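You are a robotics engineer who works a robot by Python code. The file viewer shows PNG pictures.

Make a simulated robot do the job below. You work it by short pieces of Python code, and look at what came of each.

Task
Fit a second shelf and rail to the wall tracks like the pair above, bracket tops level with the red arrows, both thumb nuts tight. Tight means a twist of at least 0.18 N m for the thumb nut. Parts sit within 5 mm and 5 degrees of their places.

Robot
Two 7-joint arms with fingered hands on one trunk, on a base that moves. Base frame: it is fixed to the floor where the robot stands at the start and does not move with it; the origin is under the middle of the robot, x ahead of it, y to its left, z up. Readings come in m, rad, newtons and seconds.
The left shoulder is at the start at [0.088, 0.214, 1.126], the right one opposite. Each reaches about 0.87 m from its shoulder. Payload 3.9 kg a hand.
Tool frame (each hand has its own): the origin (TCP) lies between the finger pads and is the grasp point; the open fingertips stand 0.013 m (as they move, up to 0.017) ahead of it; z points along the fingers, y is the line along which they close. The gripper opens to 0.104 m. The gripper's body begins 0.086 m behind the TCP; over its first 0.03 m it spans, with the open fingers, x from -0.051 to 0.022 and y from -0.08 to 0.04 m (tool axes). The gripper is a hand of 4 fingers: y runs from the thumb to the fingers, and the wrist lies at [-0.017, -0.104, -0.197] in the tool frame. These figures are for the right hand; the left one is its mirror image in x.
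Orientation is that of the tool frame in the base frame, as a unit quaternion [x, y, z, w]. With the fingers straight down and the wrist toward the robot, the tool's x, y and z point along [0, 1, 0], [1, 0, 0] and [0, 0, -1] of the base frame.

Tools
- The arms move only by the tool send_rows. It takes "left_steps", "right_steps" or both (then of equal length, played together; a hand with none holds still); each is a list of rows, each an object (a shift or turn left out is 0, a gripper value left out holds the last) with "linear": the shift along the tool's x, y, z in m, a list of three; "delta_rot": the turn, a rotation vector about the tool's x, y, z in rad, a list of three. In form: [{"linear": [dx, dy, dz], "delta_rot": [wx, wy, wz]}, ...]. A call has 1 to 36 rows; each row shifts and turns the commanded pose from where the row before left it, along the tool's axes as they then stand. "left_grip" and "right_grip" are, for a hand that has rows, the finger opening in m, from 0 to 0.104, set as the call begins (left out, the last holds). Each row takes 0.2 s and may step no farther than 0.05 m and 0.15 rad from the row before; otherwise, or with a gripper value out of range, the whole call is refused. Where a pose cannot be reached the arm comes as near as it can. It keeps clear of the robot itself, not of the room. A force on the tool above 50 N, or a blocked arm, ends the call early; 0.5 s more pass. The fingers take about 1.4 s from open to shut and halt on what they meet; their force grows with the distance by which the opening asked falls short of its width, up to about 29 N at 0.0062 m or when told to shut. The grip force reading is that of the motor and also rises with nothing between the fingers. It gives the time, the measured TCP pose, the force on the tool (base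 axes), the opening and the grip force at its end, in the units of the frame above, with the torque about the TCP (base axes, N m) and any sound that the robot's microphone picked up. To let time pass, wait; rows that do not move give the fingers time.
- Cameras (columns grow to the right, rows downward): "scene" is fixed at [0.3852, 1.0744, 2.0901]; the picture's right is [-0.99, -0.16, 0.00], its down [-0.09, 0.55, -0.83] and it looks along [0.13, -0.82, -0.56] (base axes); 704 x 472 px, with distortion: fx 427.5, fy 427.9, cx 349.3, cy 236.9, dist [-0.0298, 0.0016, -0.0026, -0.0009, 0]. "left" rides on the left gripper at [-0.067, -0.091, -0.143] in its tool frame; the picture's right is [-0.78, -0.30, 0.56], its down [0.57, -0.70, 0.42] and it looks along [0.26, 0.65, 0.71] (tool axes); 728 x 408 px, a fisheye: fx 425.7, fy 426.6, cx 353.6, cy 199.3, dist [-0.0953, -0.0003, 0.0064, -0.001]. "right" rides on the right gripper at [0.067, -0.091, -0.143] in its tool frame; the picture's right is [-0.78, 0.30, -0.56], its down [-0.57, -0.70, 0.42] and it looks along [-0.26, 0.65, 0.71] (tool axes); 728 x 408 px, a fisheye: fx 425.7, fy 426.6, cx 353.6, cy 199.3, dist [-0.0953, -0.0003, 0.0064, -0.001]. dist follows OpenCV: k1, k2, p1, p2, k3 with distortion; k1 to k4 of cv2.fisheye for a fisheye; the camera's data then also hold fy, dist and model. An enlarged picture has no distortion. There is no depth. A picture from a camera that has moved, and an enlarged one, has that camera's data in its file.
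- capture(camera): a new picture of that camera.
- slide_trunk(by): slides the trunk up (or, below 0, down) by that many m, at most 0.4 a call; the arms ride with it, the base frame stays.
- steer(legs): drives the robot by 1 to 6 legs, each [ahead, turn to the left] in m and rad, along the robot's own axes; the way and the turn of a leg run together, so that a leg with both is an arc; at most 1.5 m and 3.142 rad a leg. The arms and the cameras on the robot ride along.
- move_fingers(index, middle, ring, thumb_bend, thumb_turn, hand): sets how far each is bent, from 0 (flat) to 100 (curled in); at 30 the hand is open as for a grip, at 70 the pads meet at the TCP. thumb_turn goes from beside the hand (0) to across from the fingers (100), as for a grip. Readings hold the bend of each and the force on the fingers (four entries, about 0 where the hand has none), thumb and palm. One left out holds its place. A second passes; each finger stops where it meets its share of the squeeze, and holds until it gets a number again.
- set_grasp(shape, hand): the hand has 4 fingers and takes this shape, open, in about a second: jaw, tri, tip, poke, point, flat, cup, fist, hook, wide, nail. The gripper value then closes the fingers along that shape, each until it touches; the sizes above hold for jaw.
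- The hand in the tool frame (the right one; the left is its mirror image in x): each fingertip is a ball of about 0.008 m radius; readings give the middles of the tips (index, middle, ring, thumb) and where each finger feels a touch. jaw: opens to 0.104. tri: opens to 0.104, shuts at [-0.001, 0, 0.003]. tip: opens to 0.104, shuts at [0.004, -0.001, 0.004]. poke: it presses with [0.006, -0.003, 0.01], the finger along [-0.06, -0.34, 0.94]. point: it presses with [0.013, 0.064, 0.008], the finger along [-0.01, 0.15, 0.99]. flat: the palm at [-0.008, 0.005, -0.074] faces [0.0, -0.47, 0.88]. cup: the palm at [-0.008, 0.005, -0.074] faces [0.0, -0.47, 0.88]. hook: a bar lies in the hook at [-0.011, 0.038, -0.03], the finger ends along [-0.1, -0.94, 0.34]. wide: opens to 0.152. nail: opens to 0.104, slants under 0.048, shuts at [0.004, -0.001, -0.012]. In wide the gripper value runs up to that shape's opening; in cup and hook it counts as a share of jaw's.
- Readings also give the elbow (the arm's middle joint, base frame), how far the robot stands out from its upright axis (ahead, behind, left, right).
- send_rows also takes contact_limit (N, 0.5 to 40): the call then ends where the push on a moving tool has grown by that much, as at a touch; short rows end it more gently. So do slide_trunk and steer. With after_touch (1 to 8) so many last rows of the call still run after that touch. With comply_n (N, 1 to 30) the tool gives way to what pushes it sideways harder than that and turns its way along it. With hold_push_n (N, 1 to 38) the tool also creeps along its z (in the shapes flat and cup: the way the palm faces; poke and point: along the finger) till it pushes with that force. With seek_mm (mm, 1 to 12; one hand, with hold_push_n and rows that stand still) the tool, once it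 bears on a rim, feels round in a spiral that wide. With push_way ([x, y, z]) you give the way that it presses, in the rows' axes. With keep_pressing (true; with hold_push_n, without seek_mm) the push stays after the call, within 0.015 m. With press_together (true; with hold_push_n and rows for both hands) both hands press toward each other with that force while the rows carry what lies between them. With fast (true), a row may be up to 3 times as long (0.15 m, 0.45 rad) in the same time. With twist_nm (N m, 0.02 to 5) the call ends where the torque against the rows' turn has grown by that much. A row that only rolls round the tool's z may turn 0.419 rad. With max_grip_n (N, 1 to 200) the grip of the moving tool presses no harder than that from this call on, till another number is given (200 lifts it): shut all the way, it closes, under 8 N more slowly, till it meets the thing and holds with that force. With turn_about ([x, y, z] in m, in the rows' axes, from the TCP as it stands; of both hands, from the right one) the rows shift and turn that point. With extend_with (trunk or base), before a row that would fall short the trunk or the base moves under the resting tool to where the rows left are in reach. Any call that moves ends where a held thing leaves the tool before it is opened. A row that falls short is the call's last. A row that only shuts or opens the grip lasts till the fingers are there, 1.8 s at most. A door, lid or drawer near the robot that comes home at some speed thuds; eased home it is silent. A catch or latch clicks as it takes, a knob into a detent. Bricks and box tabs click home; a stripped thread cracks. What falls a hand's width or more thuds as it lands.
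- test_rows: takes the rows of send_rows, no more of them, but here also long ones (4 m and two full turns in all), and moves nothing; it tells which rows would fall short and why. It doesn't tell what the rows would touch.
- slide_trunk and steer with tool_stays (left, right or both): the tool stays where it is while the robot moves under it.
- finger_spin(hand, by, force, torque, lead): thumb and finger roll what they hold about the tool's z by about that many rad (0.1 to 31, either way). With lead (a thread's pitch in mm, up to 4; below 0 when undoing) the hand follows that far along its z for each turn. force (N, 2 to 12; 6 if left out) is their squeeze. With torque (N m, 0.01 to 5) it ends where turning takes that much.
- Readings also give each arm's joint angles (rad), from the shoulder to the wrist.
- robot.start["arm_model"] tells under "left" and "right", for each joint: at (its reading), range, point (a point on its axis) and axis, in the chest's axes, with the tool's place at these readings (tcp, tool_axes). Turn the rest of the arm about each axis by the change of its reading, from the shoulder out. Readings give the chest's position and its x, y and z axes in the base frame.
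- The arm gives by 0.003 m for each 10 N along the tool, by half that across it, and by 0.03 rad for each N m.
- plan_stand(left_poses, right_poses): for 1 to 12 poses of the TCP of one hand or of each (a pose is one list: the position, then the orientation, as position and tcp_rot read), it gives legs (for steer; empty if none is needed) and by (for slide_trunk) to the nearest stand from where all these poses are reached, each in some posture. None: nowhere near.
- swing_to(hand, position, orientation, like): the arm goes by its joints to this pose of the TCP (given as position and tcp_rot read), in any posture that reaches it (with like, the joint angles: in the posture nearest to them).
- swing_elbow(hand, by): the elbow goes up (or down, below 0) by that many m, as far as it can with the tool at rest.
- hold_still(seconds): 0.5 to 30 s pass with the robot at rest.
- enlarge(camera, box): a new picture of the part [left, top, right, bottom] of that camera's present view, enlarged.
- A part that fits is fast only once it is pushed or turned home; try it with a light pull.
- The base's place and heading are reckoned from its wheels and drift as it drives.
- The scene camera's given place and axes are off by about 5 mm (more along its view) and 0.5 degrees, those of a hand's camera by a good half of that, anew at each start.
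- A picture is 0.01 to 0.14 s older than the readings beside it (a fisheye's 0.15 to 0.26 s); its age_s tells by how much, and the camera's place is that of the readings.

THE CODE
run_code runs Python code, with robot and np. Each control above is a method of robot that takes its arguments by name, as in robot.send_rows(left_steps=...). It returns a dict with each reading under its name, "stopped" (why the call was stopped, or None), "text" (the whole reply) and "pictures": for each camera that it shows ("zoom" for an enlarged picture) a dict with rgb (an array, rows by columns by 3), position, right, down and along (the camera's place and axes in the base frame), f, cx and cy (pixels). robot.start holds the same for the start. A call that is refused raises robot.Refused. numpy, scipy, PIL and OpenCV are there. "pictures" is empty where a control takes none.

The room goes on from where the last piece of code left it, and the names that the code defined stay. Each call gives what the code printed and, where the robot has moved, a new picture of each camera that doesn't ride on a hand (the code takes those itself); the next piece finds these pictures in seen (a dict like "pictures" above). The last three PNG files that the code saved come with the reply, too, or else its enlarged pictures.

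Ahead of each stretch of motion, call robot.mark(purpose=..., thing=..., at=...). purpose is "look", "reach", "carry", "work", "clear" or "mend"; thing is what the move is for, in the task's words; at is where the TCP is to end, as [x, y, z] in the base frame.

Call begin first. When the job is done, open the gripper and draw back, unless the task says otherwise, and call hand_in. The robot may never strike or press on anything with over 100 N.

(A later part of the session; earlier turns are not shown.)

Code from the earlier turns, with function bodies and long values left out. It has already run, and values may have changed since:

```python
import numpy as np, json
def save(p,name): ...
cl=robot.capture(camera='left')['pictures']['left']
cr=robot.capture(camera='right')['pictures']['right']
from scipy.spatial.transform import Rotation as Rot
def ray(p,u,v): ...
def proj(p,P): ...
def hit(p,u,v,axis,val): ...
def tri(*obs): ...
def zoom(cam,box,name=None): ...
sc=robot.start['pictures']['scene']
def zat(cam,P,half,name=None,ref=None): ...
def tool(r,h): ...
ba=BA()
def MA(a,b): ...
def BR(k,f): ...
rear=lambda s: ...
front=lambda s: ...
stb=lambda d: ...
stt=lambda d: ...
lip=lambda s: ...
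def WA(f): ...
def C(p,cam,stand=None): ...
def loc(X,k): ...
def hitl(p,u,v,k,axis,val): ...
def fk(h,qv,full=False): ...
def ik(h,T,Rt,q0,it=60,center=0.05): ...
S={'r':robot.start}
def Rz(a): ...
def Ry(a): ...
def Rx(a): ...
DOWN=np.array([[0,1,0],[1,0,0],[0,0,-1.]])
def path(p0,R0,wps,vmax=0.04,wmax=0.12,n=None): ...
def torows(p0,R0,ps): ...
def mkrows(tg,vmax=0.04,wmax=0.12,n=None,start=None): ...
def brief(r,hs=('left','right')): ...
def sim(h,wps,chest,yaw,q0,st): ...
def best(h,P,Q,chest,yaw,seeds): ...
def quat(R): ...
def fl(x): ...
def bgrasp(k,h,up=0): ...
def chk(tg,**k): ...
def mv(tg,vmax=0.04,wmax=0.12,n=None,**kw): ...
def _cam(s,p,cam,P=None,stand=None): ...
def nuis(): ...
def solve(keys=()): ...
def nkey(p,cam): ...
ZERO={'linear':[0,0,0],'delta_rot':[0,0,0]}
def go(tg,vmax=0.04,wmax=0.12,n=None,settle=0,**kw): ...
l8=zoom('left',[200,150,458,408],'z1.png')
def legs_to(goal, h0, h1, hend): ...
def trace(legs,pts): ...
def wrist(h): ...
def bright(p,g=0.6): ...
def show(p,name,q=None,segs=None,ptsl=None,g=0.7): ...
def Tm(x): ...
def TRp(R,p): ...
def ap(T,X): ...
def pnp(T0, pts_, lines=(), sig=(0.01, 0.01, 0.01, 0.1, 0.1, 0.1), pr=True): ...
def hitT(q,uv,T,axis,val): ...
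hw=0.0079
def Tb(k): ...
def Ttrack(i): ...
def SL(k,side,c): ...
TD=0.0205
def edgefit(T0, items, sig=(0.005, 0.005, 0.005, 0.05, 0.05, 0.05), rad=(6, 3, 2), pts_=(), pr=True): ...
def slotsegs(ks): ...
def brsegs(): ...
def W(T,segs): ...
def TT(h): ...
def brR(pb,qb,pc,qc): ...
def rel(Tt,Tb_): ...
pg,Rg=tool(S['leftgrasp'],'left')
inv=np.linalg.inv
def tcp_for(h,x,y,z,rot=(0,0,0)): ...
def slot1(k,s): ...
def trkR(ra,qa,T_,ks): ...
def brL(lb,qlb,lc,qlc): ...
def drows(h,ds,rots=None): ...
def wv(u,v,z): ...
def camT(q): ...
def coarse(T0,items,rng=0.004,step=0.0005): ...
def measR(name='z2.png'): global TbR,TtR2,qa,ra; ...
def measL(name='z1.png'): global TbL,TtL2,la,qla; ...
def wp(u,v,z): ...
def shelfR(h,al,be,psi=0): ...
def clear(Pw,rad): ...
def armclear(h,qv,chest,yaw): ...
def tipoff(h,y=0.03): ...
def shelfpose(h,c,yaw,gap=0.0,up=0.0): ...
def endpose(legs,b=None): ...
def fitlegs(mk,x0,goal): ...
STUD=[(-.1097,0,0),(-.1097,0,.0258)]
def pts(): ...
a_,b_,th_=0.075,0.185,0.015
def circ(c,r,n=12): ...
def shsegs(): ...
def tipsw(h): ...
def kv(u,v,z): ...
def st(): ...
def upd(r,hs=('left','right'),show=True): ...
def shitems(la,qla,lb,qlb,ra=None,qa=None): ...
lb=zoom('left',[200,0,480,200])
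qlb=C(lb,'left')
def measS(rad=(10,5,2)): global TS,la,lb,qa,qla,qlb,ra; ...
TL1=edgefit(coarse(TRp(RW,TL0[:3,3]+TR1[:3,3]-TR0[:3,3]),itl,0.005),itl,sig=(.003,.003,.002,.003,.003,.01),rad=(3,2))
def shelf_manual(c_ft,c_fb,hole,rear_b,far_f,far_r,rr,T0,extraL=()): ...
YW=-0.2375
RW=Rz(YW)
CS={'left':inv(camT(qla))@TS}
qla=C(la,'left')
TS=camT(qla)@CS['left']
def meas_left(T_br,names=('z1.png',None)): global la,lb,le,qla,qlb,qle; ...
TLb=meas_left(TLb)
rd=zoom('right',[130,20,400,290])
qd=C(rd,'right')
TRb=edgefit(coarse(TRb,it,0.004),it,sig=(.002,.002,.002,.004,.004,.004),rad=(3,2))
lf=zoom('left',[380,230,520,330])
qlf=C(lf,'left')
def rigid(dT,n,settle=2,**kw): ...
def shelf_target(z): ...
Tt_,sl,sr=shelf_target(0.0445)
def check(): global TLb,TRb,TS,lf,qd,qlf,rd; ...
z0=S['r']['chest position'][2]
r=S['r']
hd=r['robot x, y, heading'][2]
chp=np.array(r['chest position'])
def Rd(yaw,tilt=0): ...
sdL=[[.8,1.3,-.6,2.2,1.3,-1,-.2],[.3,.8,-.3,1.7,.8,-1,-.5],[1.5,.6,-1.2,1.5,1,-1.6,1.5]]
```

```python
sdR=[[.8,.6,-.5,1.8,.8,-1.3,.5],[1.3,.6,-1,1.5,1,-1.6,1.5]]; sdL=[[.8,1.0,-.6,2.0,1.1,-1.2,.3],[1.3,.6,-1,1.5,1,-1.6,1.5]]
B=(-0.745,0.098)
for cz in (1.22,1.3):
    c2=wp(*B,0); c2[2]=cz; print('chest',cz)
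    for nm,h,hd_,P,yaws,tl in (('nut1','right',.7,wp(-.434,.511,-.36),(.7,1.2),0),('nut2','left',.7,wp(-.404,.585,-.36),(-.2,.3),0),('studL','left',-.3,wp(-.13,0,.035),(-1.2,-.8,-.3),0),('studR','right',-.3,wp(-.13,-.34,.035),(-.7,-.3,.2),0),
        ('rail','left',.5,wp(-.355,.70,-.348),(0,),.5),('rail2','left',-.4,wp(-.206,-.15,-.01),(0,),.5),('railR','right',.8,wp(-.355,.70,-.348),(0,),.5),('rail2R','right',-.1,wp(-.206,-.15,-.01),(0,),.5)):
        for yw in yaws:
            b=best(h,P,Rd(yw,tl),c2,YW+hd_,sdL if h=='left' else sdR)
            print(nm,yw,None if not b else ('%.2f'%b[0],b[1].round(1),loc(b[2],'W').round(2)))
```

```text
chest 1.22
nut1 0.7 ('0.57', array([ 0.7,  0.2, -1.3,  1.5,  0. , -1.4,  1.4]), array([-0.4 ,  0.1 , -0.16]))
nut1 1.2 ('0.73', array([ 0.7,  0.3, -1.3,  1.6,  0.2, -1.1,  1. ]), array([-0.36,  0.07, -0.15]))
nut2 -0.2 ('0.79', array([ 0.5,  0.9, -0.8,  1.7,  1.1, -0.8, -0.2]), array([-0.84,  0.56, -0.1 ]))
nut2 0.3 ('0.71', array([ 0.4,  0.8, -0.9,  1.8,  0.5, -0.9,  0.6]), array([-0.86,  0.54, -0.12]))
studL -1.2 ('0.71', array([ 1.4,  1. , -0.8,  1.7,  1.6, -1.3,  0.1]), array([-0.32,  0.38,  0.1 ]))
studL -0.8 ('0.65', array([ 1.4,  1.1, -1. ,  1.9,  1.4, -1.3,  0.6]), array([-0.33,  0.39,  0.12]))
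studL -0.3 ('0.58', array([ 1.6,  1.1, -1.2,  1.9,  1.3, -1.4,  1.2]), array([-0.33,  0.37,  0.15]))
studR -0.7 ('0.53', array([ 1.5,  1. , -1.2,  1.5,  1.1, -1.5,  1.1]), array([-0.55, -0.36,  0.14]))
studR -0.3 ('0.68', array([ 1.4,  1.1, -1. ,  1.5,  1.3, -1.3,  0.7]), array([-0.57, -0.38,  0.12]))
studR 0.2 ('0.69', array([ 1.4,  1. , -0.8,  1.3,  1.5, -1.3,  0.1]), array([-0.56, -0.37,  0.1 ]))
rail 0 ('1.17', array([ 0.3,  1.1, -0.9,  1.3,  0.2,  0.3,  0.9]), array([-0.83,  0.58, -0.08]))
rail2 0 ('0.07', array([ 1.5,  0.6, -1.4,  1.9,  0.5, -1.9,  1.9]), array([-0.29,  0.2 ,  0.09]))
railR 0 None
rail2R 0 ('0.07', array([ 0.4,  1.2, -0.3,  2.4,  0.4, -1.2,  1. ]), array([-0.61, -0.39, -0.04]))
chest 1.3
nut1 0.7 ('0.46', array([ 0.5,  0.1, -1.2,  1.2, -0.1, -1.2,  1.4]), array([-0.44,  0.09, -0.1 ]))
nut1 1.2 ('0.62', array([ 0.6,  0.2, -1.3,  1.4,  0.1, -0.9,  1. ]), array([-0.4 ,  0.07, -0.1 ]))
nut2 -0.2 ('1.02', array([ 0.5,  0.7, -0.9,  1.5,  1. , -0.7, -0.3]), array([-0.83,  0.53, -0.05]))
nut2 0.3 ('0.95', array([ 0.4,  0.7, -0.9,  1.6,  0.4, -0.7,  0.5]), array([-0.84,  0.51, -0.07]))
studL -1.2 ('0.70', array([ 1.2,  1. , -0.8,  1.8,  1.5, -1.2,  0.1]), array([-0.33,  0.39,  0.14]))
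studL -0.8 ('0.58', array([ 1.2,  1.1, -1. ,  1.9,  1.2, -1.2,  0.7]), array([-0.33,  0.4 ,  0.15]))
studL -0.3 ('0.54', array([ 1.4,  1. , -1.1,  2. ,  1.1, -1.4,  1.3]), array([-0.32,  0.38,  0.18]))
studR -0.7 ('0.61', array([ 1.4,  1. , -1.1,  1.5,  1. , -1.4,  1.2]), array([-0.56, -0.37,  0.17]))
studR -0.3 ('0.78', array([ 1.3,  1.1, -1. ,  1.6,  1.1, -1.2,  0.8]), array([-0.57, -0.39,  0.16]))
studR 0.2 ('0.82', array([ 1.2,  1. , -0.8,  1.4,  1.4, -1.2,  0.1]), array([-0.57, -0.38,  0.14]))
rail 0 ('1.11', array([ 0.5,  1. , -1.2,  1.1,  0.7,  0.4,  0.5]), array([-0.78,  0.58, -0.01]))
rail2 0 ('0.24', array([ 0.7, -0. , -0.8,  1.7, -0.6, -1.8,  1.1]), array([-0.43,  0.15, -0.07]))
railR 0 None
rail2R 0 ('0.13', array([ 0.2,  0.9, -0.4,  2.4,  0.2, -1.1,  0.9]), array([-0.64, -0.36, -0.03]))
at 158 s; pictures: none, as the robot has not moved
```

```python
tg={}
for h,o in (('left',26),('right',-13)):
    p,R=tool(S['r'],h); tg[h]=[(p+wv(0,o*0.9,1),R),(p+wv(-4,o,18),R),(p+wv(-15,o,34),R)]
robot.mark(purpose='clear',thing='shelf',at=fl(tg['right'][-1][0]))
r=mv(tg,vmax=0.012,settle=2); st()
la=zoom('left',[290,130,600,408]); qla=C(la,'left'); lb=zoom('left',[230,0,530,220]); qlb=C(lb,'left'); rd=zoom('right',[130,100,430,400]); qd=C(rd,'right')
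Tfin,sl,sr=shelf_target(0.015)
show(la,'z1.png',qla,W(Tfin,shsegs())+W(TLb,[STUD]),g=0.8); show(lb,'z2.png',qlb,W(Tfin,shsegs())+W(TRb,[STUD]),g=0.8); show(rd,'z3.png',qd,W(Tfin,shsegs())+W(TRb,slotsegs(range(1,4))),g=0.8)
```

```text
t 160.4 stopped None base [0.1243, -0.4308, -0.603] chest [0.1221, -0.4316, 1.3619]
left [0.6187, -0.5983, 1.2095] [0.975, -0.122, 0.159, 0.094] F [0.3, -0.1, 0.3] T [0.03, 0.01, -0.01] open 0.0679 gf 0.1 ff [0.1, 0.0, 0.1, 0.1, 0.1, 0.1] q [0.609, 1.529, -0.562, 2.426, 1.403, -0.731, -0.202] el [0.5418, -0.1144, 1.3716]
right [0.5494, -0.9499, 1.214] [0.984, -0.104, 0.087, -0.118] F [0.6, -0.1, -0.9] T [0.03, 0.0, -0.01] open 0.0709 gf 0.1 ff [0.0, 0.1, 0.1, 0.0, 0.0, 0.0] q [1.489, 1.059, -1.34, 1.738, 1.307, -1.614, 2.213] el [0.164, -0.9323, 1.4224]
left err mm [-2.5 -2.   2.5] rot [-0.0087  0.0023 -0.0079]
right err mm [ 1.1  4.5 -0.3] rot [ 0.0097 -0.0013  0.0028]
left F [-0.3 -0.4  0.3] ff [0.1, 0.0, 0.1, 0.1, 0.1, 0.1] bend [11.0, 12.0, 12.0, 86.0, 100.0] tip [-0.0016, 0.002, 0.0005] touch None
right F [-0.2 -0.1  0.4] ff [0.0, 0.1, 0.1, 0.0, 0.0, 0.0] bend [64.0, 62.0, 66.0, 16.0, 100.0] tip [[0.0079, 0.0162, 0.0029], [-0.0106, 0.0181, 0.0041], [-0.0311, 0.0122, 0.0003]] touch None
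span 0.37049142826960224
at 160 s; pictures: scene, z1.png, z2.png, z3.png
```

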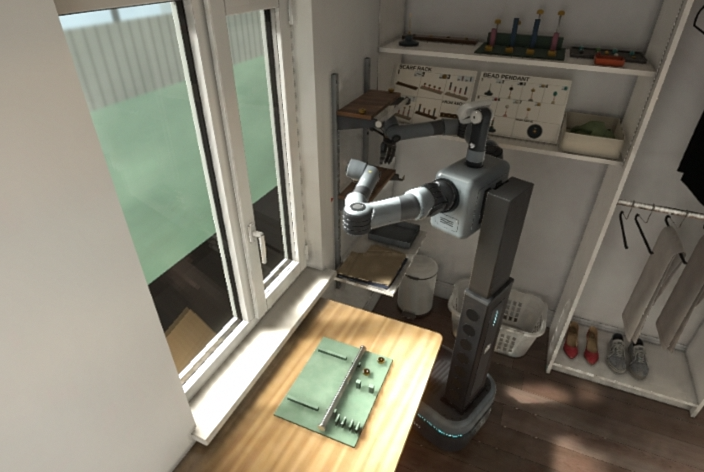

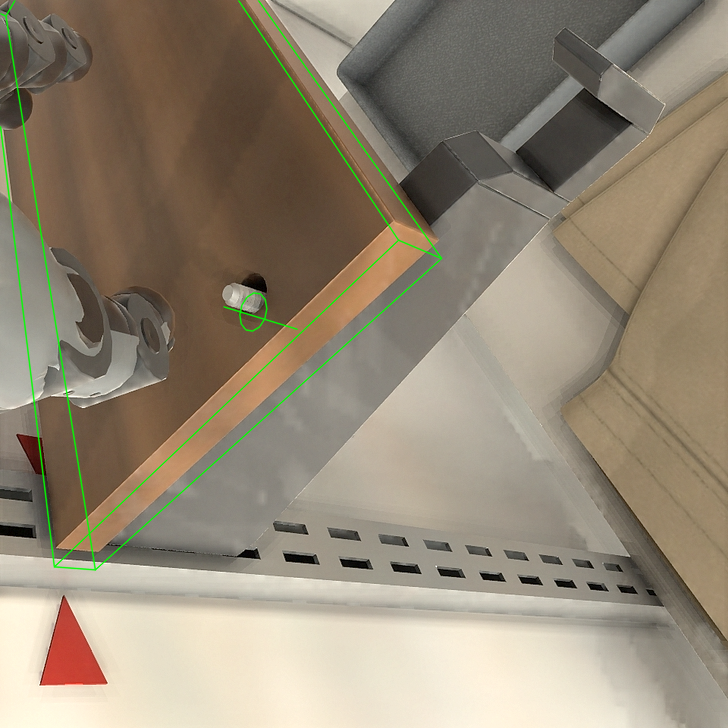

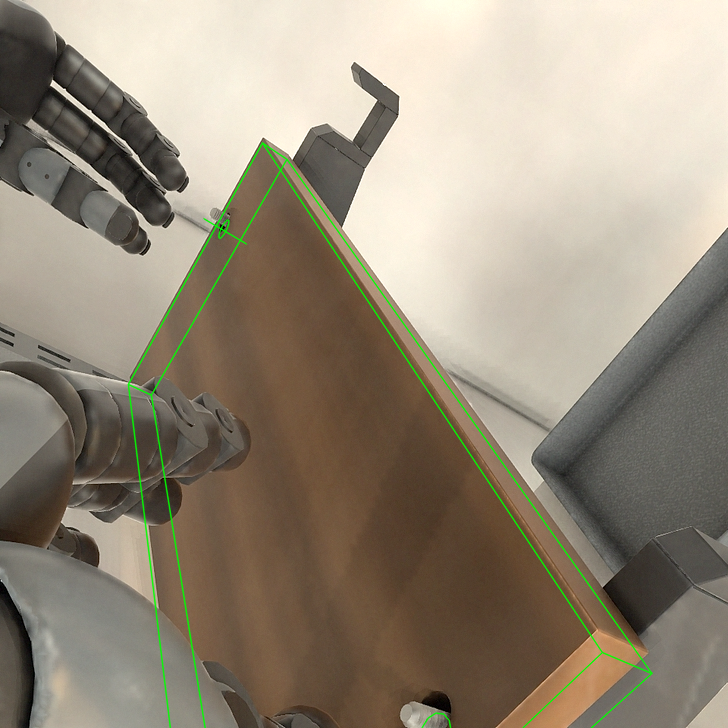

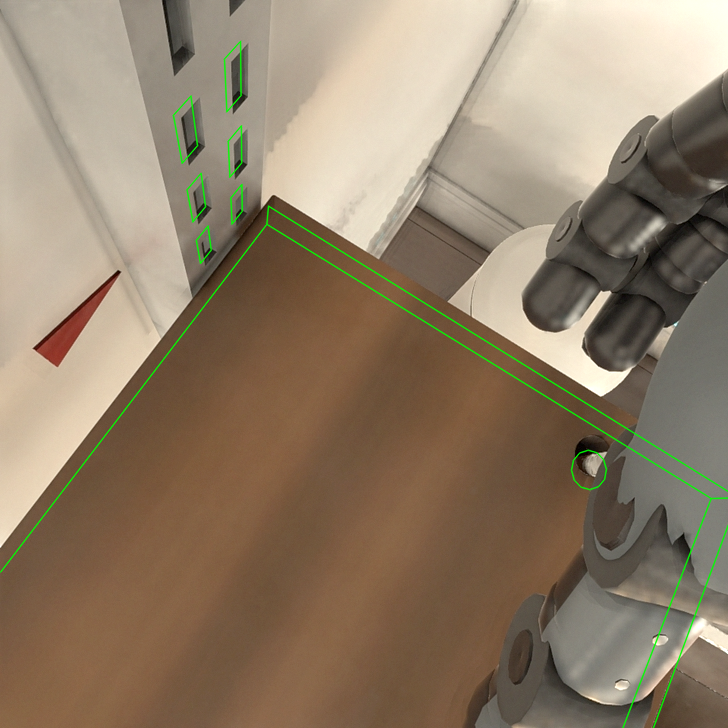

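```python
it=[(la,qla,a,b) for a,b in slotsegs(range(-9,-2))]
TL2=edgefit(coarse(TRp(RW,TL1[:3,3]),it,0.004),it,sig=(.002,.002,.001,.003,.003,.003),rad=(3,2))
TbL=pnp(TL2,[(qla,(-.1677,hw,0),(477,181)),(qla,(-.1677,-hw,0),(444,139)),(qla,(-.1681,hw,-.0286),(549,218)),(qla,(-.2028,hw,-.0018),(611,64)),(qla,(-.2028,-hw,-.0018),(566,28)),(qla,(-.2028,hw,-.0241),(665,104)),(qla,(0,hw,-.064),(236,557)),(qla,(-.1097,0,.0258),(229,294))],sig=(.0007,.001,.0005,.01,.01,.03))
rel(TL2,TbL); print('stud L',ap(inv(TL2)@TbL,STUD[1]))
print('shelf L: corners',[hitT(qla,uv,TL2,2,0.0152) for uv in ((396,222),(56,546),(251,293))])
it=[(rd,qd,a,b) for a,b in slotsegs([1,2,3,4])]
TR2=edgefit(coarse(TRp(RW,TRb[:3,3]),it,0.004),it,sig=(.002,.002,.001,.003,.003,.003),rad=(3,2))
print('shelf R: corner, hole, edge',[hitT(qd,uv,TR2,2,0.0152) for uv in ((273,194),(592,455),(638,420))])
print(loc(TL2[:3,3],'W'),loc(TR2[:3,3],'W'))
print('arrow L',hitT(qla,(63,596),TL2,0,TD),hitT(qla,(40,685),TL2,0,TD),hitT(qla,(107,684),TL2,0,TD))
show(la,'z1.png',qla,W(TbL,brsegs()+[STUD])+W(TL2,slotsegs(range(-9,-2))),g=0.8); show(rd,'z3.png',qd,W(TR2,slotsegs(range(1,5))),g=0.8)
lg=zoom('left',[375,235,435,285]); show(lg,'z2.png',g=0.8)
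```

```text
n 114 med 0.2 delta [-0.0001 -0.0007  0.0004  0.     -0.0003 -0.0006] sd [0.0008 0.0005 0.0008 0.0013 0.0017 0.0031]
delta [ 0.0004  0.0002 -0.0008 -0.0024 -0.0086  0.0063] sd [0.0001 0.0004 0.0004 0.0057 0.0029 0.0028] res [ 2.1  0.9 -0.8  1.2  0.  -0.4  2.7  0.2 -1.  -0.9 -0.8 -0.1 -0.1  0.3 -1.8 -1.9]
bracket in track frame mm [ 0.38  0.2  -0.77] rot deg [-0.14 -0.49  0.36]
stud L [[-0.1095 -0.0004  0.0241]]
shelf L: corners [array([-0.1528,  0.0131,  0.0152]), array([-0.0038,  0.0122,  0.0152]), array([-0.1098, -0.0027,  0.0152])]
n 70 med 0.3 delta [-0.0003 -0.0003  0.0012 -0.0024  0.001  -0.0013] sd [0.0002 0.0003 0.001  0.0023 0.0019 0.0031]
shelf R: corner, hole, edge [array([-0.0014, -0.0172,  0.0152]), array([-0.1076, -0.003 ,  0.0152]), array([-0.1152, -0.0178,  0.0152])]
[-0.0211 -0.0017  0.    ] [-0.0196 -0.3403  0.0014]
arrow L [ 0.0205  0.0159 -0.0009] [0.0205 0.0418 0.0111] [ 0.0205  0.0417 -0.013 ]
at 160 s; pictures: z1.png, z3.png, z2.png
```

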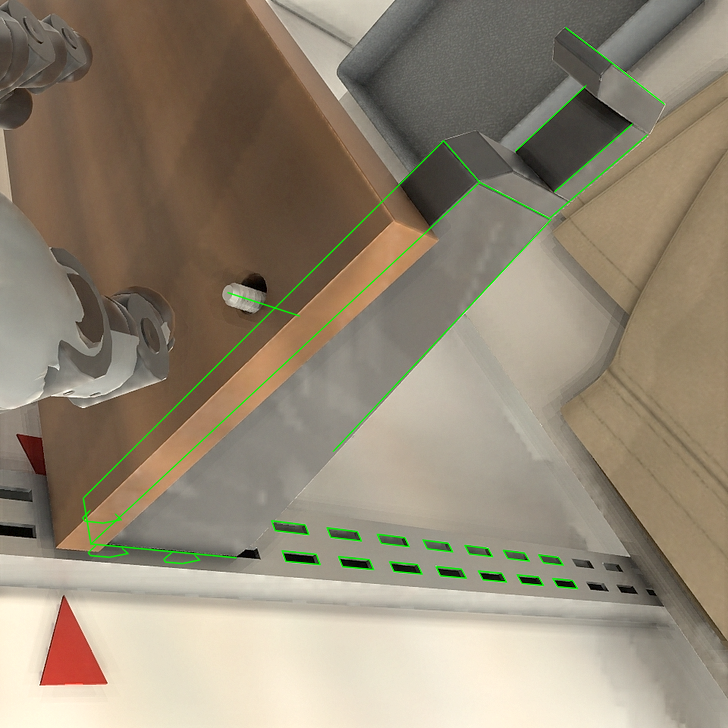

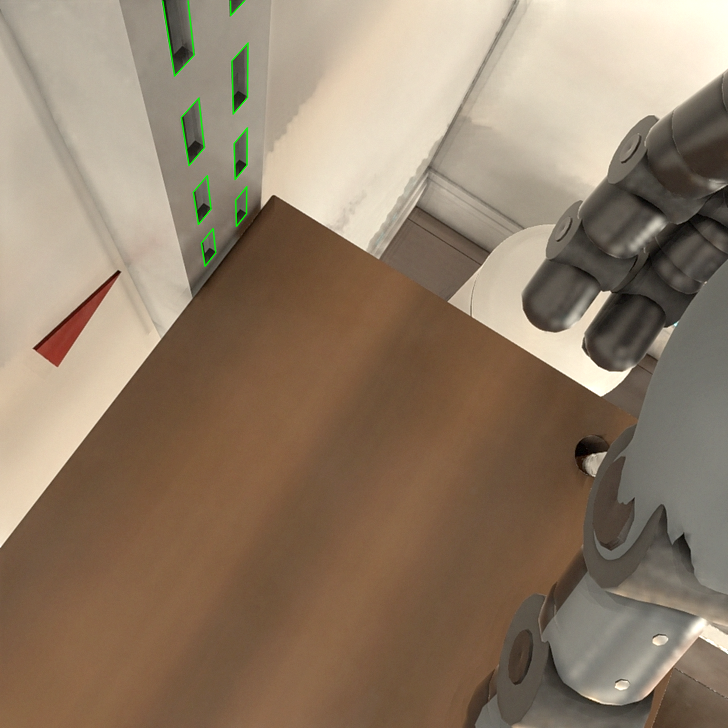

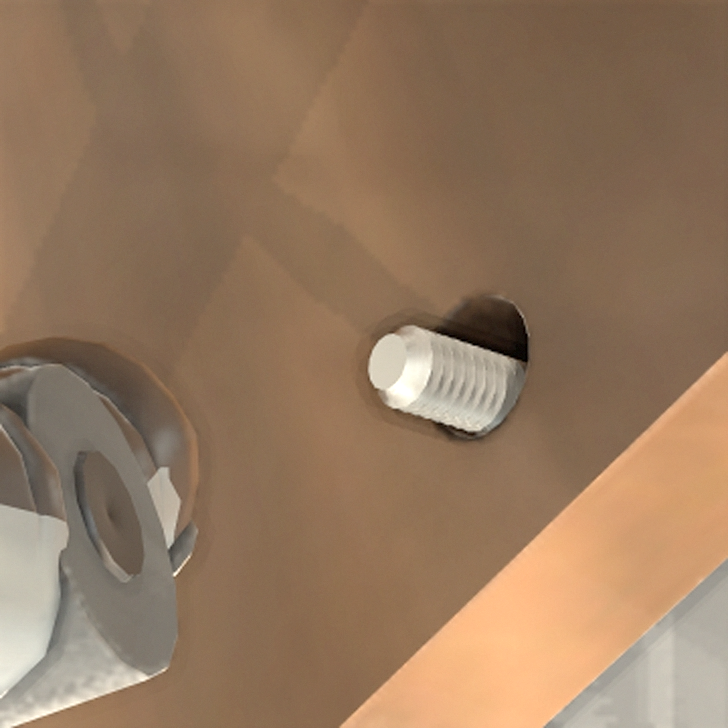

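```python
TL1=TRp(RW,TL2[:3,3]); TR1=TRp(RW,TR2[:3,3])
def rb_(x,y,z,yaw,tilt=0):
    bx,by,th=S['r']['robot x, y, heading']; return Rz(th)@np.array([x,y,0])+[bx,by,z], Rz(th+yaw)@DOWN@Rx(-tilt)
tg={'right':[rb_(0.52,-0.15,1.215,0.25)],'left':[rb_(0.50,0.19,1.215,-0.6)]}
robot.mark(purpose='clear',thing='shelf',at=fl(tg['right'][0][0]))
r=mv(tg,vmax=0.035)
print([loc(r[h+'_elbow'],'W') for h in ('left','right')])
b=wp(-0.745,0.098,0); legs=[[-0.112,0.0],[0.0,float(YW+0.72-r['robot x, y, heading'][2])]]
trace(legs,pts())
```

```text
t 163.7 stopped None base [0.1243, -0.4308, -0.603] chest [0.122, -0.4307, 1.3603]
right [0.4673, -0.8479, 1.2162] [0.82, 0.573, 0.0, 0.002] F [-0.2, -0.4, 0.1] T [-0.03, 0.0, -0.01] open 0.0709 gf 0.0 ff [0.0, 0.0, 0.0, 0.1, 0.0, 0.0] q [1.395, 1.527, -1.346, 2.403, 1.1, -1.03, 1.134] el [0.0292, -0.9433, 1.4399]
left [0.643, -0.5586, 1.2144] [0.983, 0.183, -0.002, 0.0] F [-3.6, 1.4, -0.4] T [-0.02, -0.06, -0.16] open 0.0675 gf 2.1 ff [0.0, 0.0, 3.6, 0.1, 0.0, 0.0] q [0.665, 1.557, -0.545, 2.372, 1.393, -1.005, 0.473] el [0.5452, -0.1127, 1.3831]
right err mm [-0.2  1.3  1.2] rot [-0.0033 -0.0023  0.002 ]
left err mm [-0.9 -0.7 -0.6] rot [-0.0007  0.0039  0.0003]
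[array([-0.3041,  0.4672,  0.2236]), array([-0.6102, -0.4614,  0.2804])]
Rtcp u -0.32 -0.22 v -0.27 0.32 end [-0.2705  0.3205  0.0554]
Rwr u -0.43 -0.29 v -0.28 0.22 end [-0.3144  0.2241  0.2521]
Ltcp u -0.51 -0.12 v 0.05 0.56 end [-0.5112  0.5583  0.0536]
Lwr u -0.62 -0.17 v 0.15 0.56 end [-0.6165  0.562   0.2506]
Rel u -0.72 -0.28 v -0.47 -0.13 end [-0.279  -0.1278  0.2791]
Lel u -0.97 -0.33 v 0.46 0.61 end [-0.9677  0.5664  0.2223]
baseFR u -0.58 -0.4 v -0.26 0.09 end [-0.4011  0.0935 -1.1608]
baseFL u -0.71 -0.32 v 0.17 0.43 end [-0.7093  0.4349 -1.1608]
baseBL u -1.09 -0.8 v 0.09 0.38 end [-1.0879  0.0932 -1.1608]
colL u -0.86 -0.67 v 0.12 0.19 end [-0.8597  0.124  -1.1608]
colBL u -1.02 -0.84 v -0.0 0.26 end [-1.0008 -0.0033 -1.1608]
0.032052546685435127 -0.3672830152087086 0.48250000000000026
at 164 s; pictures: scene
```

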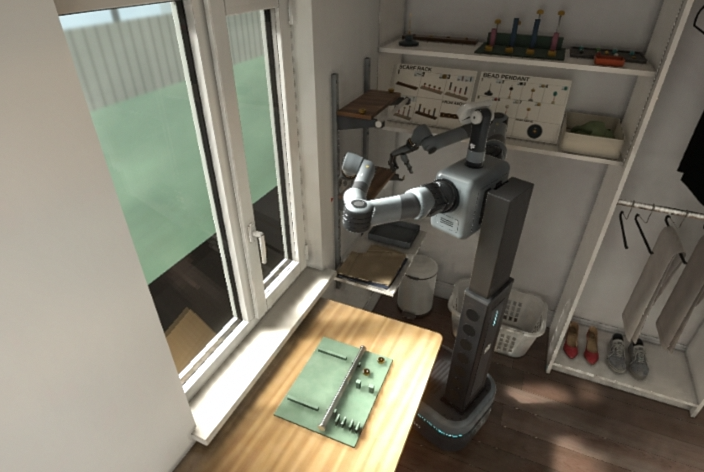

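```python
robot.mark(purpose='reach',thing='thumb nut',at=fl(wp(-.434,.511,-.36)))
r=upd(robot.steer(legs=legs))
r=upd(robot.set_grasp(shape='tip',hand='right'),('right',)); print(r['right_fingertips'],r['right_bend'])
r=upd(robot.set_grasp(shape='tip',hand='left'),('left',)); print(r['left_fingertips'],r['left_bend'])
c6=robot.capture(camera='right')['pictures']['right']; save(c6,'r.png')
c7=robot.capture(camera='left')['pictures']['left']; save(c7,'l.png')
```

```text
t 167.7 stopped None base [0.032, -0.3649, 0.494] chest [0.0294, -0.3664, 1.3599]
left [0.3818, 0.0388, 1.2139] [0.743, 0.669, -0.002, 0.0] F [-1.1, 0.1, 0.0] T [0.01, -0.01, 0.03] open 0.0675 gf 0.1 ff [0.0, 0.1, 0.1, 0.0, 0.0, 0.0] q [0.665, 1.559, -0.545, 2.37, 1.395, -1.005, 0.475] el [-0.0631, 0.1516, 1.3794]
right [0.5582, -0.2496, 1.2152] [0.402, 0.916, 0.001, -0.001] F [0.0, -0.4, 1.5] T [0.01, 0.05, 0.01] open 0.0709 gf 0.1 ff [0.0, 0.0, 0.0, 0.1, 0.1, 0.1] q [1.393, 1.525, -1.344, 2.403, 1.101, -1.031, 1.136] el [0.4413, -0.6797, 1.4409]
t 168.6 stopped None base [0.032, -0.3649, 0.494] chest [0.0292, -0.3669, 1.3609]
right [0.5581, -0.2494, 1.2153] [0.402, 0.916, 0.001, 0.0] F [0.7, 0.0, -0.5] T [0.02, -0.02, 0.02] open 0.0946 gf 0.1 ff [0.0, 0.1, 0.0, 0.0, 0.1, 0.1] q [1.393, 1.525, -1.344, 2.403, 1.101, -1.031, 1.136] el [0.4413, -0.6797, 1.4409]
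[[0.0117, 0.0535, 0.0043], [-0.0108, -0.0036, -0.0411], [-0.0305, -0.0081, -0.0494], [-0.0002, -0.0599, 0.0012]] [33.0, 90.0, 93.0, 34.0, 98.0]
t 169.6 stopped None base [0.032, -0.3649, 0.494] chest [0.0293, -0.3671, 1.3609]
left [0.3818, 0.039, 1.2139] [0.744, 0.669, -0.001, 0.001] F [-0.2, 0.0, 0.2] T [0.01, 0.0, 0.02] open 0.0942 gf 0.2 ff [0.0, 0.0, 0.0, 0.0, 0.0, 0.1] q [0.665, 1.559, -0.543, 2.37, 1.395, -1.005, 0.475] el [-0.0631, 0.1549, 1.3825]
[[-0.0116, 0.058, 0.0036], [0.0102, -0.0033, -0.0445], [0.0305, -0.0074, -0.0509], [-0.0001, -0.0534, 0.0025]] [32.0, 91.0, 93.0, 32.0, 98.0]
at 170 s; pictures: scene, r.png, l.png
```

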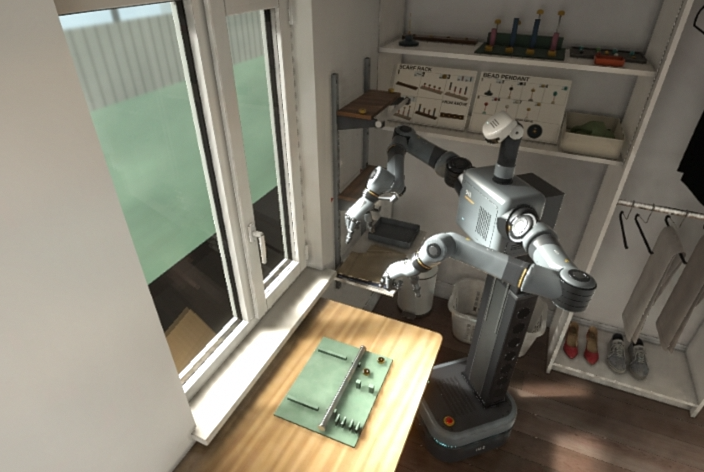

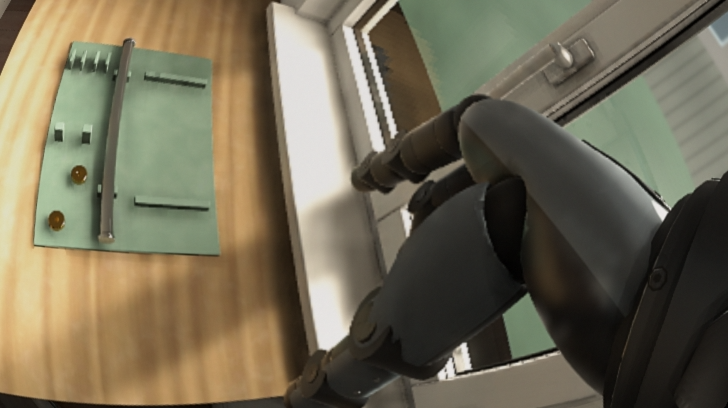

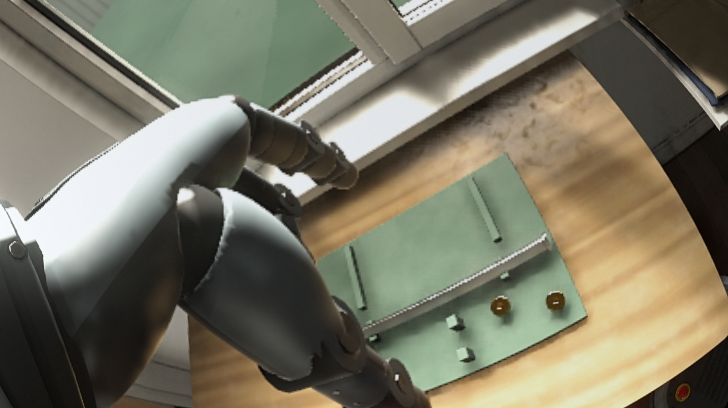

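```python
ra=zoom('right',[20,130,160,270]); qa=C(ra,'right'); la=zoom('left',[450,210,610,370]); qla=C(la,'left')
save(ra,'z1.png'); save(la,'z2.png')
rb=zoom('right',[50,20,170,140]); qb=C(rb,'right'); save(rb,'z3.png')
print(proj(qa,[ba.p['nut1'],ba.p['nut2']]),proj(qla,[ba.p['nut1'],ba.p['nut2']]))
```

```text
[[333.3342 418.0158]
 [448.2988 268.6589]] [[360.6733 313.7971]
 [153.4197 314.1584]]
at 173 s; pictures: z1.png, z2.png, z3.png
```

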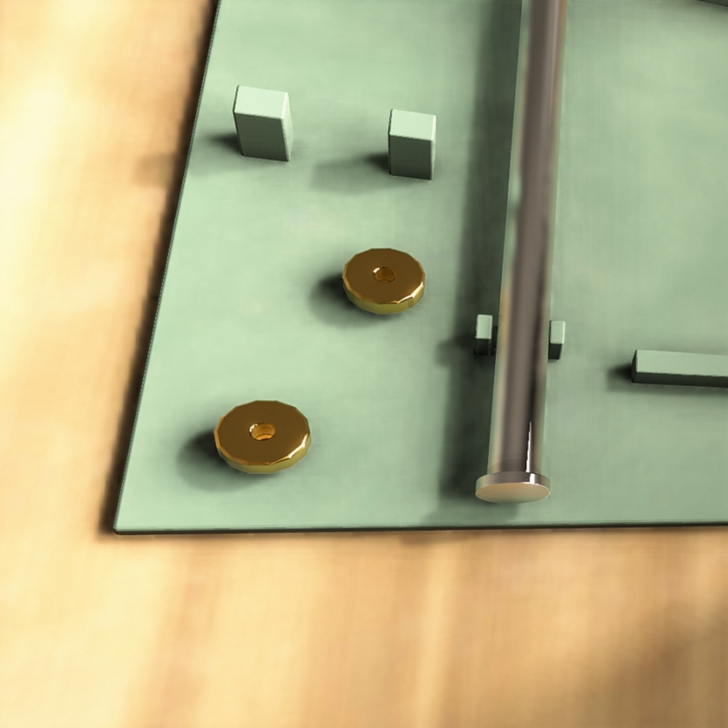

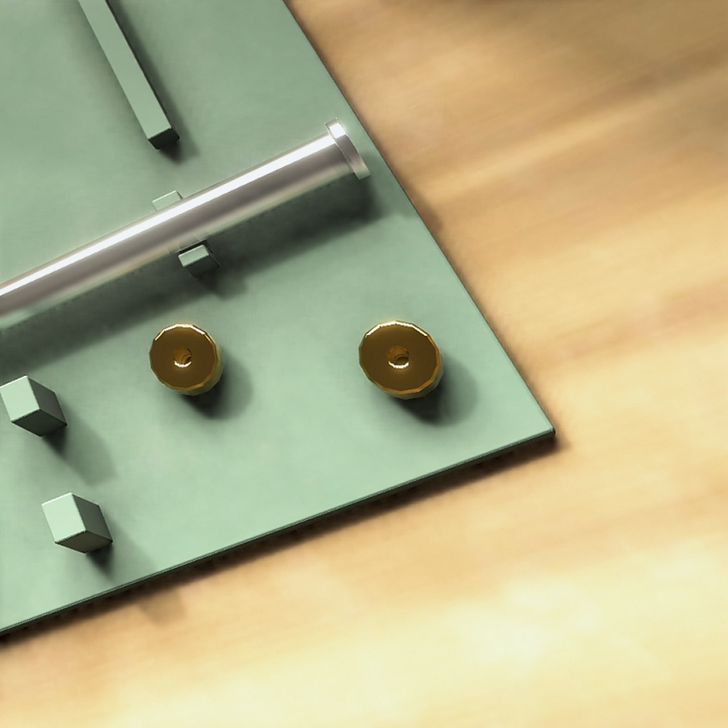

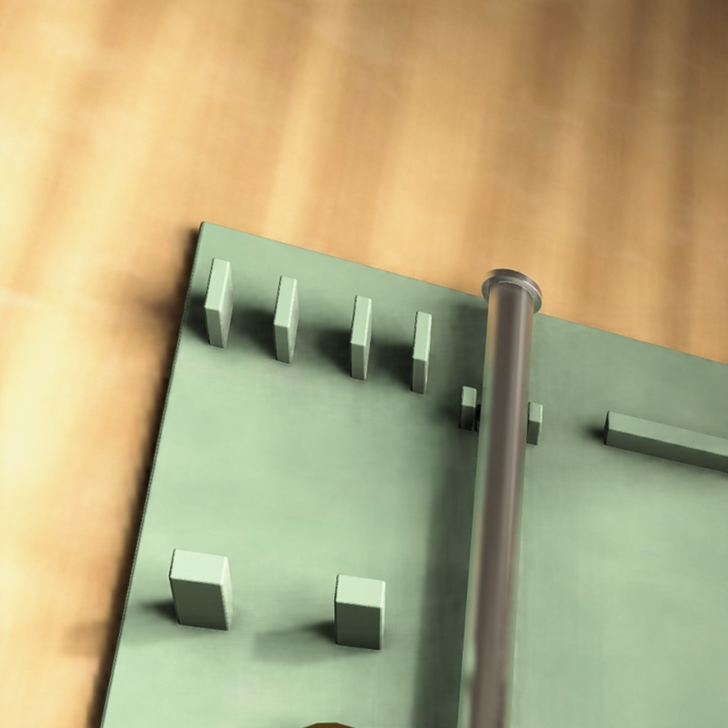

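```python
N1,e1=tri((qa,262.5,431),(qla,398.5,356.5)); N2,e2=tri((qa,384,273),(qla,182.5,357)); print(N1,e1,N2,e2)
print('dia',np.linalg.norm(hit(qla,359,357,2,0.80)-hit(qla,441,360,2,0.80)),np.linalg.norm(hit(qa,214,437,2,0.80)-hit(qa,312,437,2,0.80)))
capR=tri((qa,513,491),(qla,351,147))[0]; print('cap',capR)
N1[2]=N2[2]=0.8027
PIN={'left':np.array([-0.0045,-0.0005,0.0035]),'right':np.array([0.0045,-0.0005,0.0035])}
def nutpose(h,N,yaw,up=0):
    R=Rd(yaw); return N+[0,0,-0.0055+up]-R@PIN[h],R
g=nutpose('left',N2,1.3,0.05)
robot.mark(purpose='reach',thing='thumb nut',at=fl(nutpose('left',N2,1.3)[0]))
r=mv({'left':[(g[0]+[0,0,0.07],g[1]),g]},vmax=0.042,settle=2,left_grip=0.042); print(r['left_fingertips'])
la=zoom('left',[300,150,558,408]); qla=C(la,'left')
show(la,'z1.png',qla,[(N2,N2-[0,0,0.017])]+[(a,b) for a,b in circ(N2,0.014)],tipsw('left'),g=0.8)
```

```text
[ 0.4299 -0.0339  0.8011] [0.001, 0.001] [0.4759 0.0314 0.8019] [0.0008, 0.0008]
dia 0.027771457785673293 0.028452895326838652
cap [ 0.5045 -0.0758  0.8024]
t 176.6 stopped None base [0.032, -0.3649, 0.494] chest [0.0293, -0.3671, 1.3606]
left [0.472, 0.0337, 0.8519] [0.251, 0.968, 0.0, 0.0] F [-0.7, -1.0, -0.3] T [0.0, 0.01, 0.03] open 0.0419 gf 0.1 ff [0.0, 0.1, 0.0, 0.0, 0.1, 0.0] q [0.59, 0.555, -1.208, 1.419, 0.122, -1.272, 1.805] el [0.0898, 0.0484, 1.1559]
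left err mm [-0.2 -0.4  1.2] rot [0.     0.     0.0009]
[[-0.0087, 0.0288, 0.0042], [0.0118, -0.0046, -0.0465], [0.03, -0.0071, -0.0541], [-0.0006, -0.0304, 0.0028]]
at 177 s; pictures: scene, z1.png
```

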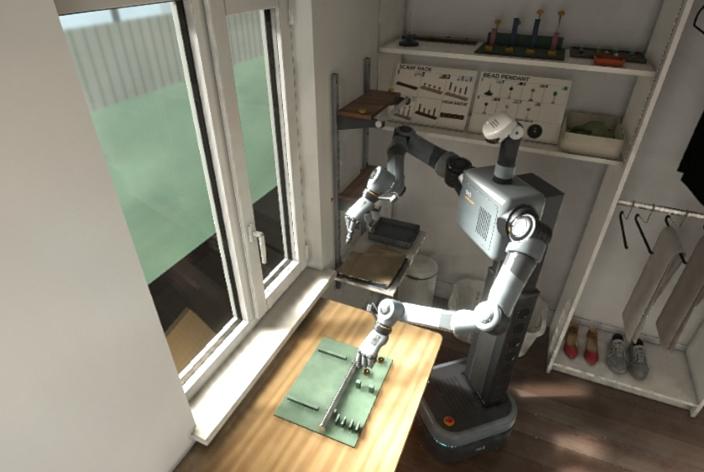

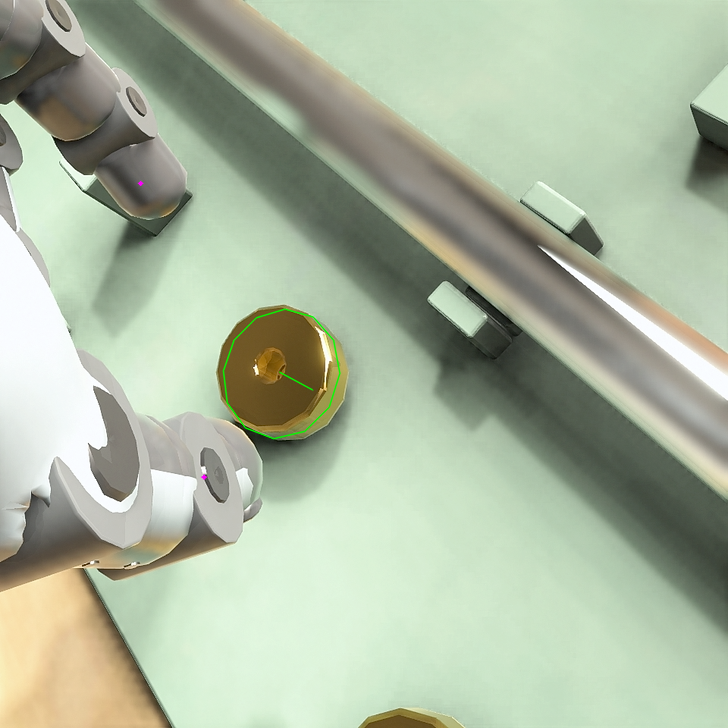

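```python
MS={'left':[inv(TRp(tool(robot.start,'left')[1],tool(robot.start,'left')[0]))@camT(C(cl,'left')),inv(TRp(Rg,pg))@camT(C(l8,'left')),inv(TT('left'))@camT(qla)],
    'right':[inv(TRp(tool(robot.start,'right')[1],tool(robot.start,'right')[0]))@camT(C(cr,'right')),inv(TT('right'))@camT(qa)]}
for h in MS:
    for M in MS[h]: print(h,M[:3,3],Rot.from_matrix(M[:3,:3]).as_rotvec())
Mnow=MS['left'][-1]
tipw=tipsw('left')[0]; o,d=ray(qla,152,184); tipc=o+d*((tipw-o)@d); off=tipw-tipc; print('tip offset',off*1e3)
Nc=hit(qla,269,365,2,0.8027); print('nut by cam',Nc,'with offset',Nc+off, 'earlier',N2)
print(ap(inv(TT('left')),[Nc,Nc+off]))
```

```text
left [-0.0664 -0.0884 -0.1412] [-0.629  -0.8204 -2.4438]
left [-0.0652 -0.0881 -0.1403] [-0.6317 -0.8151 -2.4435]
left [-0.0667 -0.0882 -0.1398] [-0.6296 -0.8198 -2.4461]
right [ 0.0675 -0.0942 -0.1435] [-0.6305  0.8144  2.4381]
right [ 0.0673 -0.0966 -0.1431] [-0.6323  0.8109  2.4368]
tip offset [-1.102   1.6318  1.3898]
nut by cam [0.4758 0.0344 0.8027] with offset [0.4747 0.036  0.8041] earlier [0.4759 0.0314 0.8027]
[[-0.003   0.0024  0.0492]
 [-0.0013  0.0033  0.0478]]
at 177 s; pictures: none, as the robot has not moved
```

```python
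p,R=tool(S['r'],'left'); g=p+R@np.array([0.0023,0.0035,0.0503])
robot.mark(purpose='reach',thing='thumb nut',at=fl(g))
r=mv({'left':[(p+R@np.array([0.0023,0.0035,0.025]),R),(g,R)]},vmax=0.015)
r=upd(robot.send_rows(left_steps=[ZERO]*5,left_grip=0.0,max_grip_n=16),('left',)); print(r['left_fingertips'],r.get('left_touch'))
la=zoom('left',[300,170,500,370]); qla=C(la,'left'); show(la,'z1.png',qla,None,tipsw('left'),g=0.8)
z=zat('scene',ba.p['nut2'],22,'z2.png',ref=C(sc,'scene'))
rb=zoom('right',[40,120,140,220]); save(rb,'z3.png')
```

```text
t 178.2 stopped None base [0.032, -0.3649, 0.494] chest [0.0294, -0.3671, 1.3612]
left [0.4703, 0.0395, 0.8013] [0.251, 0.968, 0.001, 0.001] F [-0.3, 0.1, 1.9] T [0.03, 0.0, -0.03] open 0.0419 gf 0.0 ff [0.2, 0.0, 0.0, 0.0, 0.9, 0.1] q [0.588, 0.478, -1.265, 1.218, 0.091, -1.138, 1.857] el [0.0994, 0.0316, 1.1456]
left err mm [-1.4  1.6 -0.3] rot [ 0.0014 -0.0024  0.    ]
t 179.7 stopped None base [0.032, -0.3649, 0.494] chest [0.0284, -0.3671, 1.3627]
left [0.4716, 0.0368, 0.8004] [0.251, 0.968, -0.001, 0.001] F [-0.2, -0.7, 0.5] T [-0.04, 0.01, 0.0] open 0.0231 gf 16.1 ff [12.7, 0.0, 0.1, 0.0, 14.4, 0.0] q [0.588, 0.476, -1.265, 1.218, 0.093, -1.136, 1.857] el [0.0991, 0.0264, 1.1473]
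[[-0.0079, 0.0166, 0.0041], [0.0117, -0.0046, -0.0485], [0.0303, -0.0077, -0.056], [0.0023, -0.0193, 0.0032]] [[-0.0064, 0.0121, 0.0043], None, None, [-0.0001, -0.0155, 0.0043]]
at 181 s; pictures: scene, z1.png, z2.png, z3.png
```

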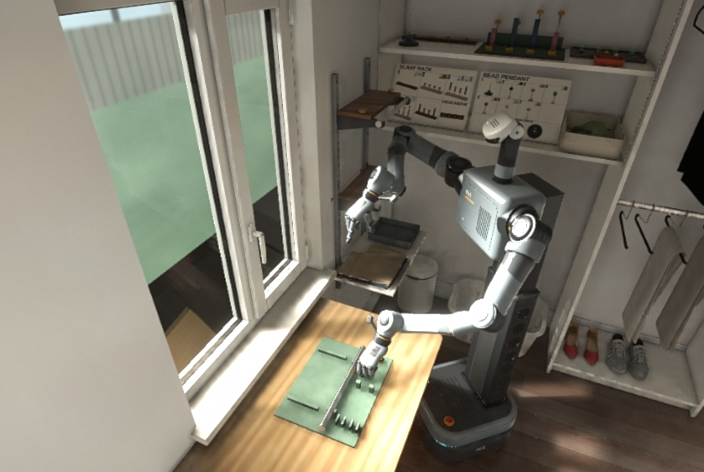

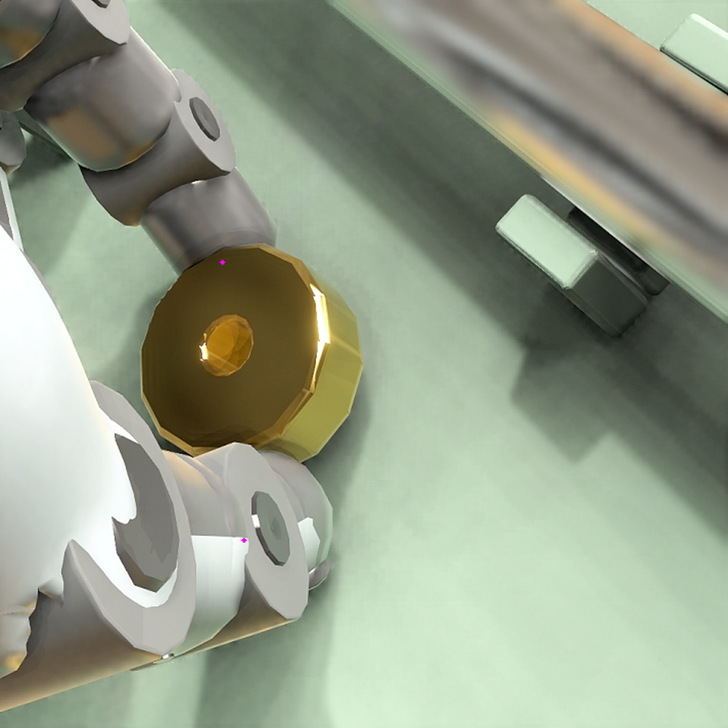

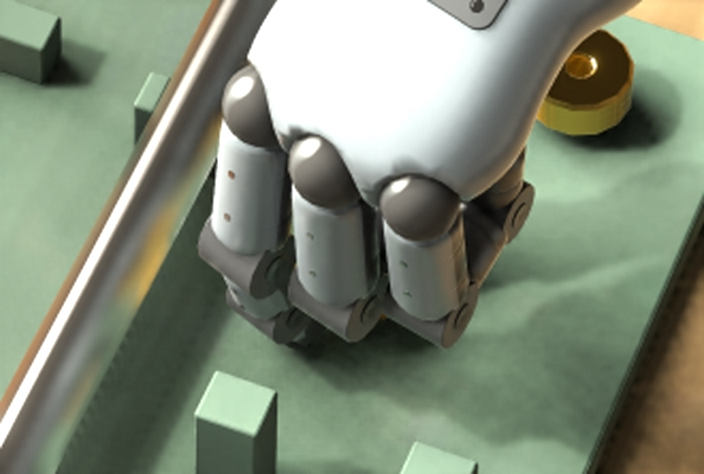

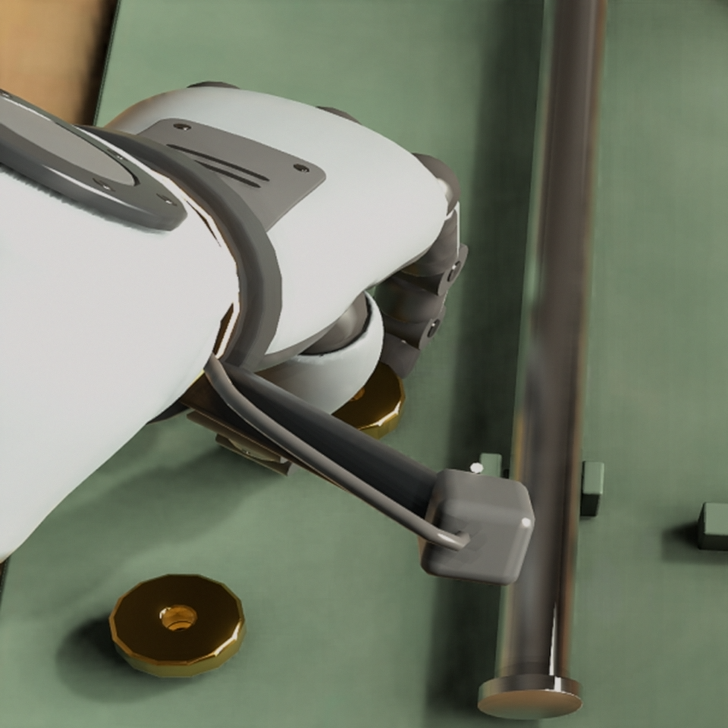

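```python
NL0=la; 
p,R=tool(S['r'],'left'); cL=rb_(0.50,0.22,1.235,-0.45)
robot.mark(purpose='carry',thing='thumb nut',at=fl(cL[0]))
r=mv({'left':[(p+[0,0,0.06],R),cL]},vmax=0.042)
la=zoom('left',[300,170,500,370]); show(la,'z2.png',g=0.8)
N1=N1+[-0.0003,0.002,0]
g=nutpose('right',N1,1.0,0.05)
robot.mark(purpose='reach',thing='thumb nut',at=fl(nutpose('right',N1,1.0)[0]))
r=mv({'right':[(g[0]+[0.01,-0.03,0.09],g[1]),g]},vmax=0.042,settle=2,right_grip=0.042); print(r['right_fingertips'])
ra=zoom('right',[170,150,428,408]); qa=C(ra,'right')
show(ra,'z1.png',qa,[(N1,N1-[0,0,0.017])]+[(a,b) for a,b in circ(N1,0.014)],tipsw('right'),g=0.8)
```

```text
t 184.0 stopped None base [0.032, -0.3649, 0.494] chest [0.029, -0.3659, 1.363]
left [0.3693, 0.0654, 1.2348] [0.691, 0.723, -0.001, -0.002] F [0.2, 0.3, 0.1] T [0.01, 0.03, -0.03] open 0.0213 gf 15.8 ff [14.7, 0.0, 0.0, 0.0, 14.5, 0.1] q [0.707, 1.698, -0.56, 2.382, 1.429, -0.976, 0.593] el [-0.0831, 0.1436, 1.4189]
left err mm [ 1.4 -0.5 -0.2] rot [0.0013 0.0043 0.0013]
t 187.4 stopped None base [0.032, -0.3649, 0.494] chest [0.028, -0.3668, 1.3624]
right [0.4328, -0.0363, 0.8505] [0.391, 0.92, 0.0, 0.002] F [-0.4, 0.2, -0.2] T [0.0, 0.01, -0.01] open 0.0409 gf 0.0 ff [0.1, 0.1, 0.1, 0.1, 0.1, 0.0] q [0.984, 0.307, -1.758, 1.384, 0.248, -0.935, 1.684] el [0.431, -0.4289, 1.2058]
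right err mm [-0.3 -1.5 -0.2] rot [-0.0016 -0.0037  0.0046]
[[0.0096, 0.0266, 0.0046], [-0.0107, -0.0039, -0.0464], [-0.0296, -0.0075, -0.0537], [0.0001, -0.0304, 0.004]]
at 187 s; pictures: scene, z2.png, z1.png
```

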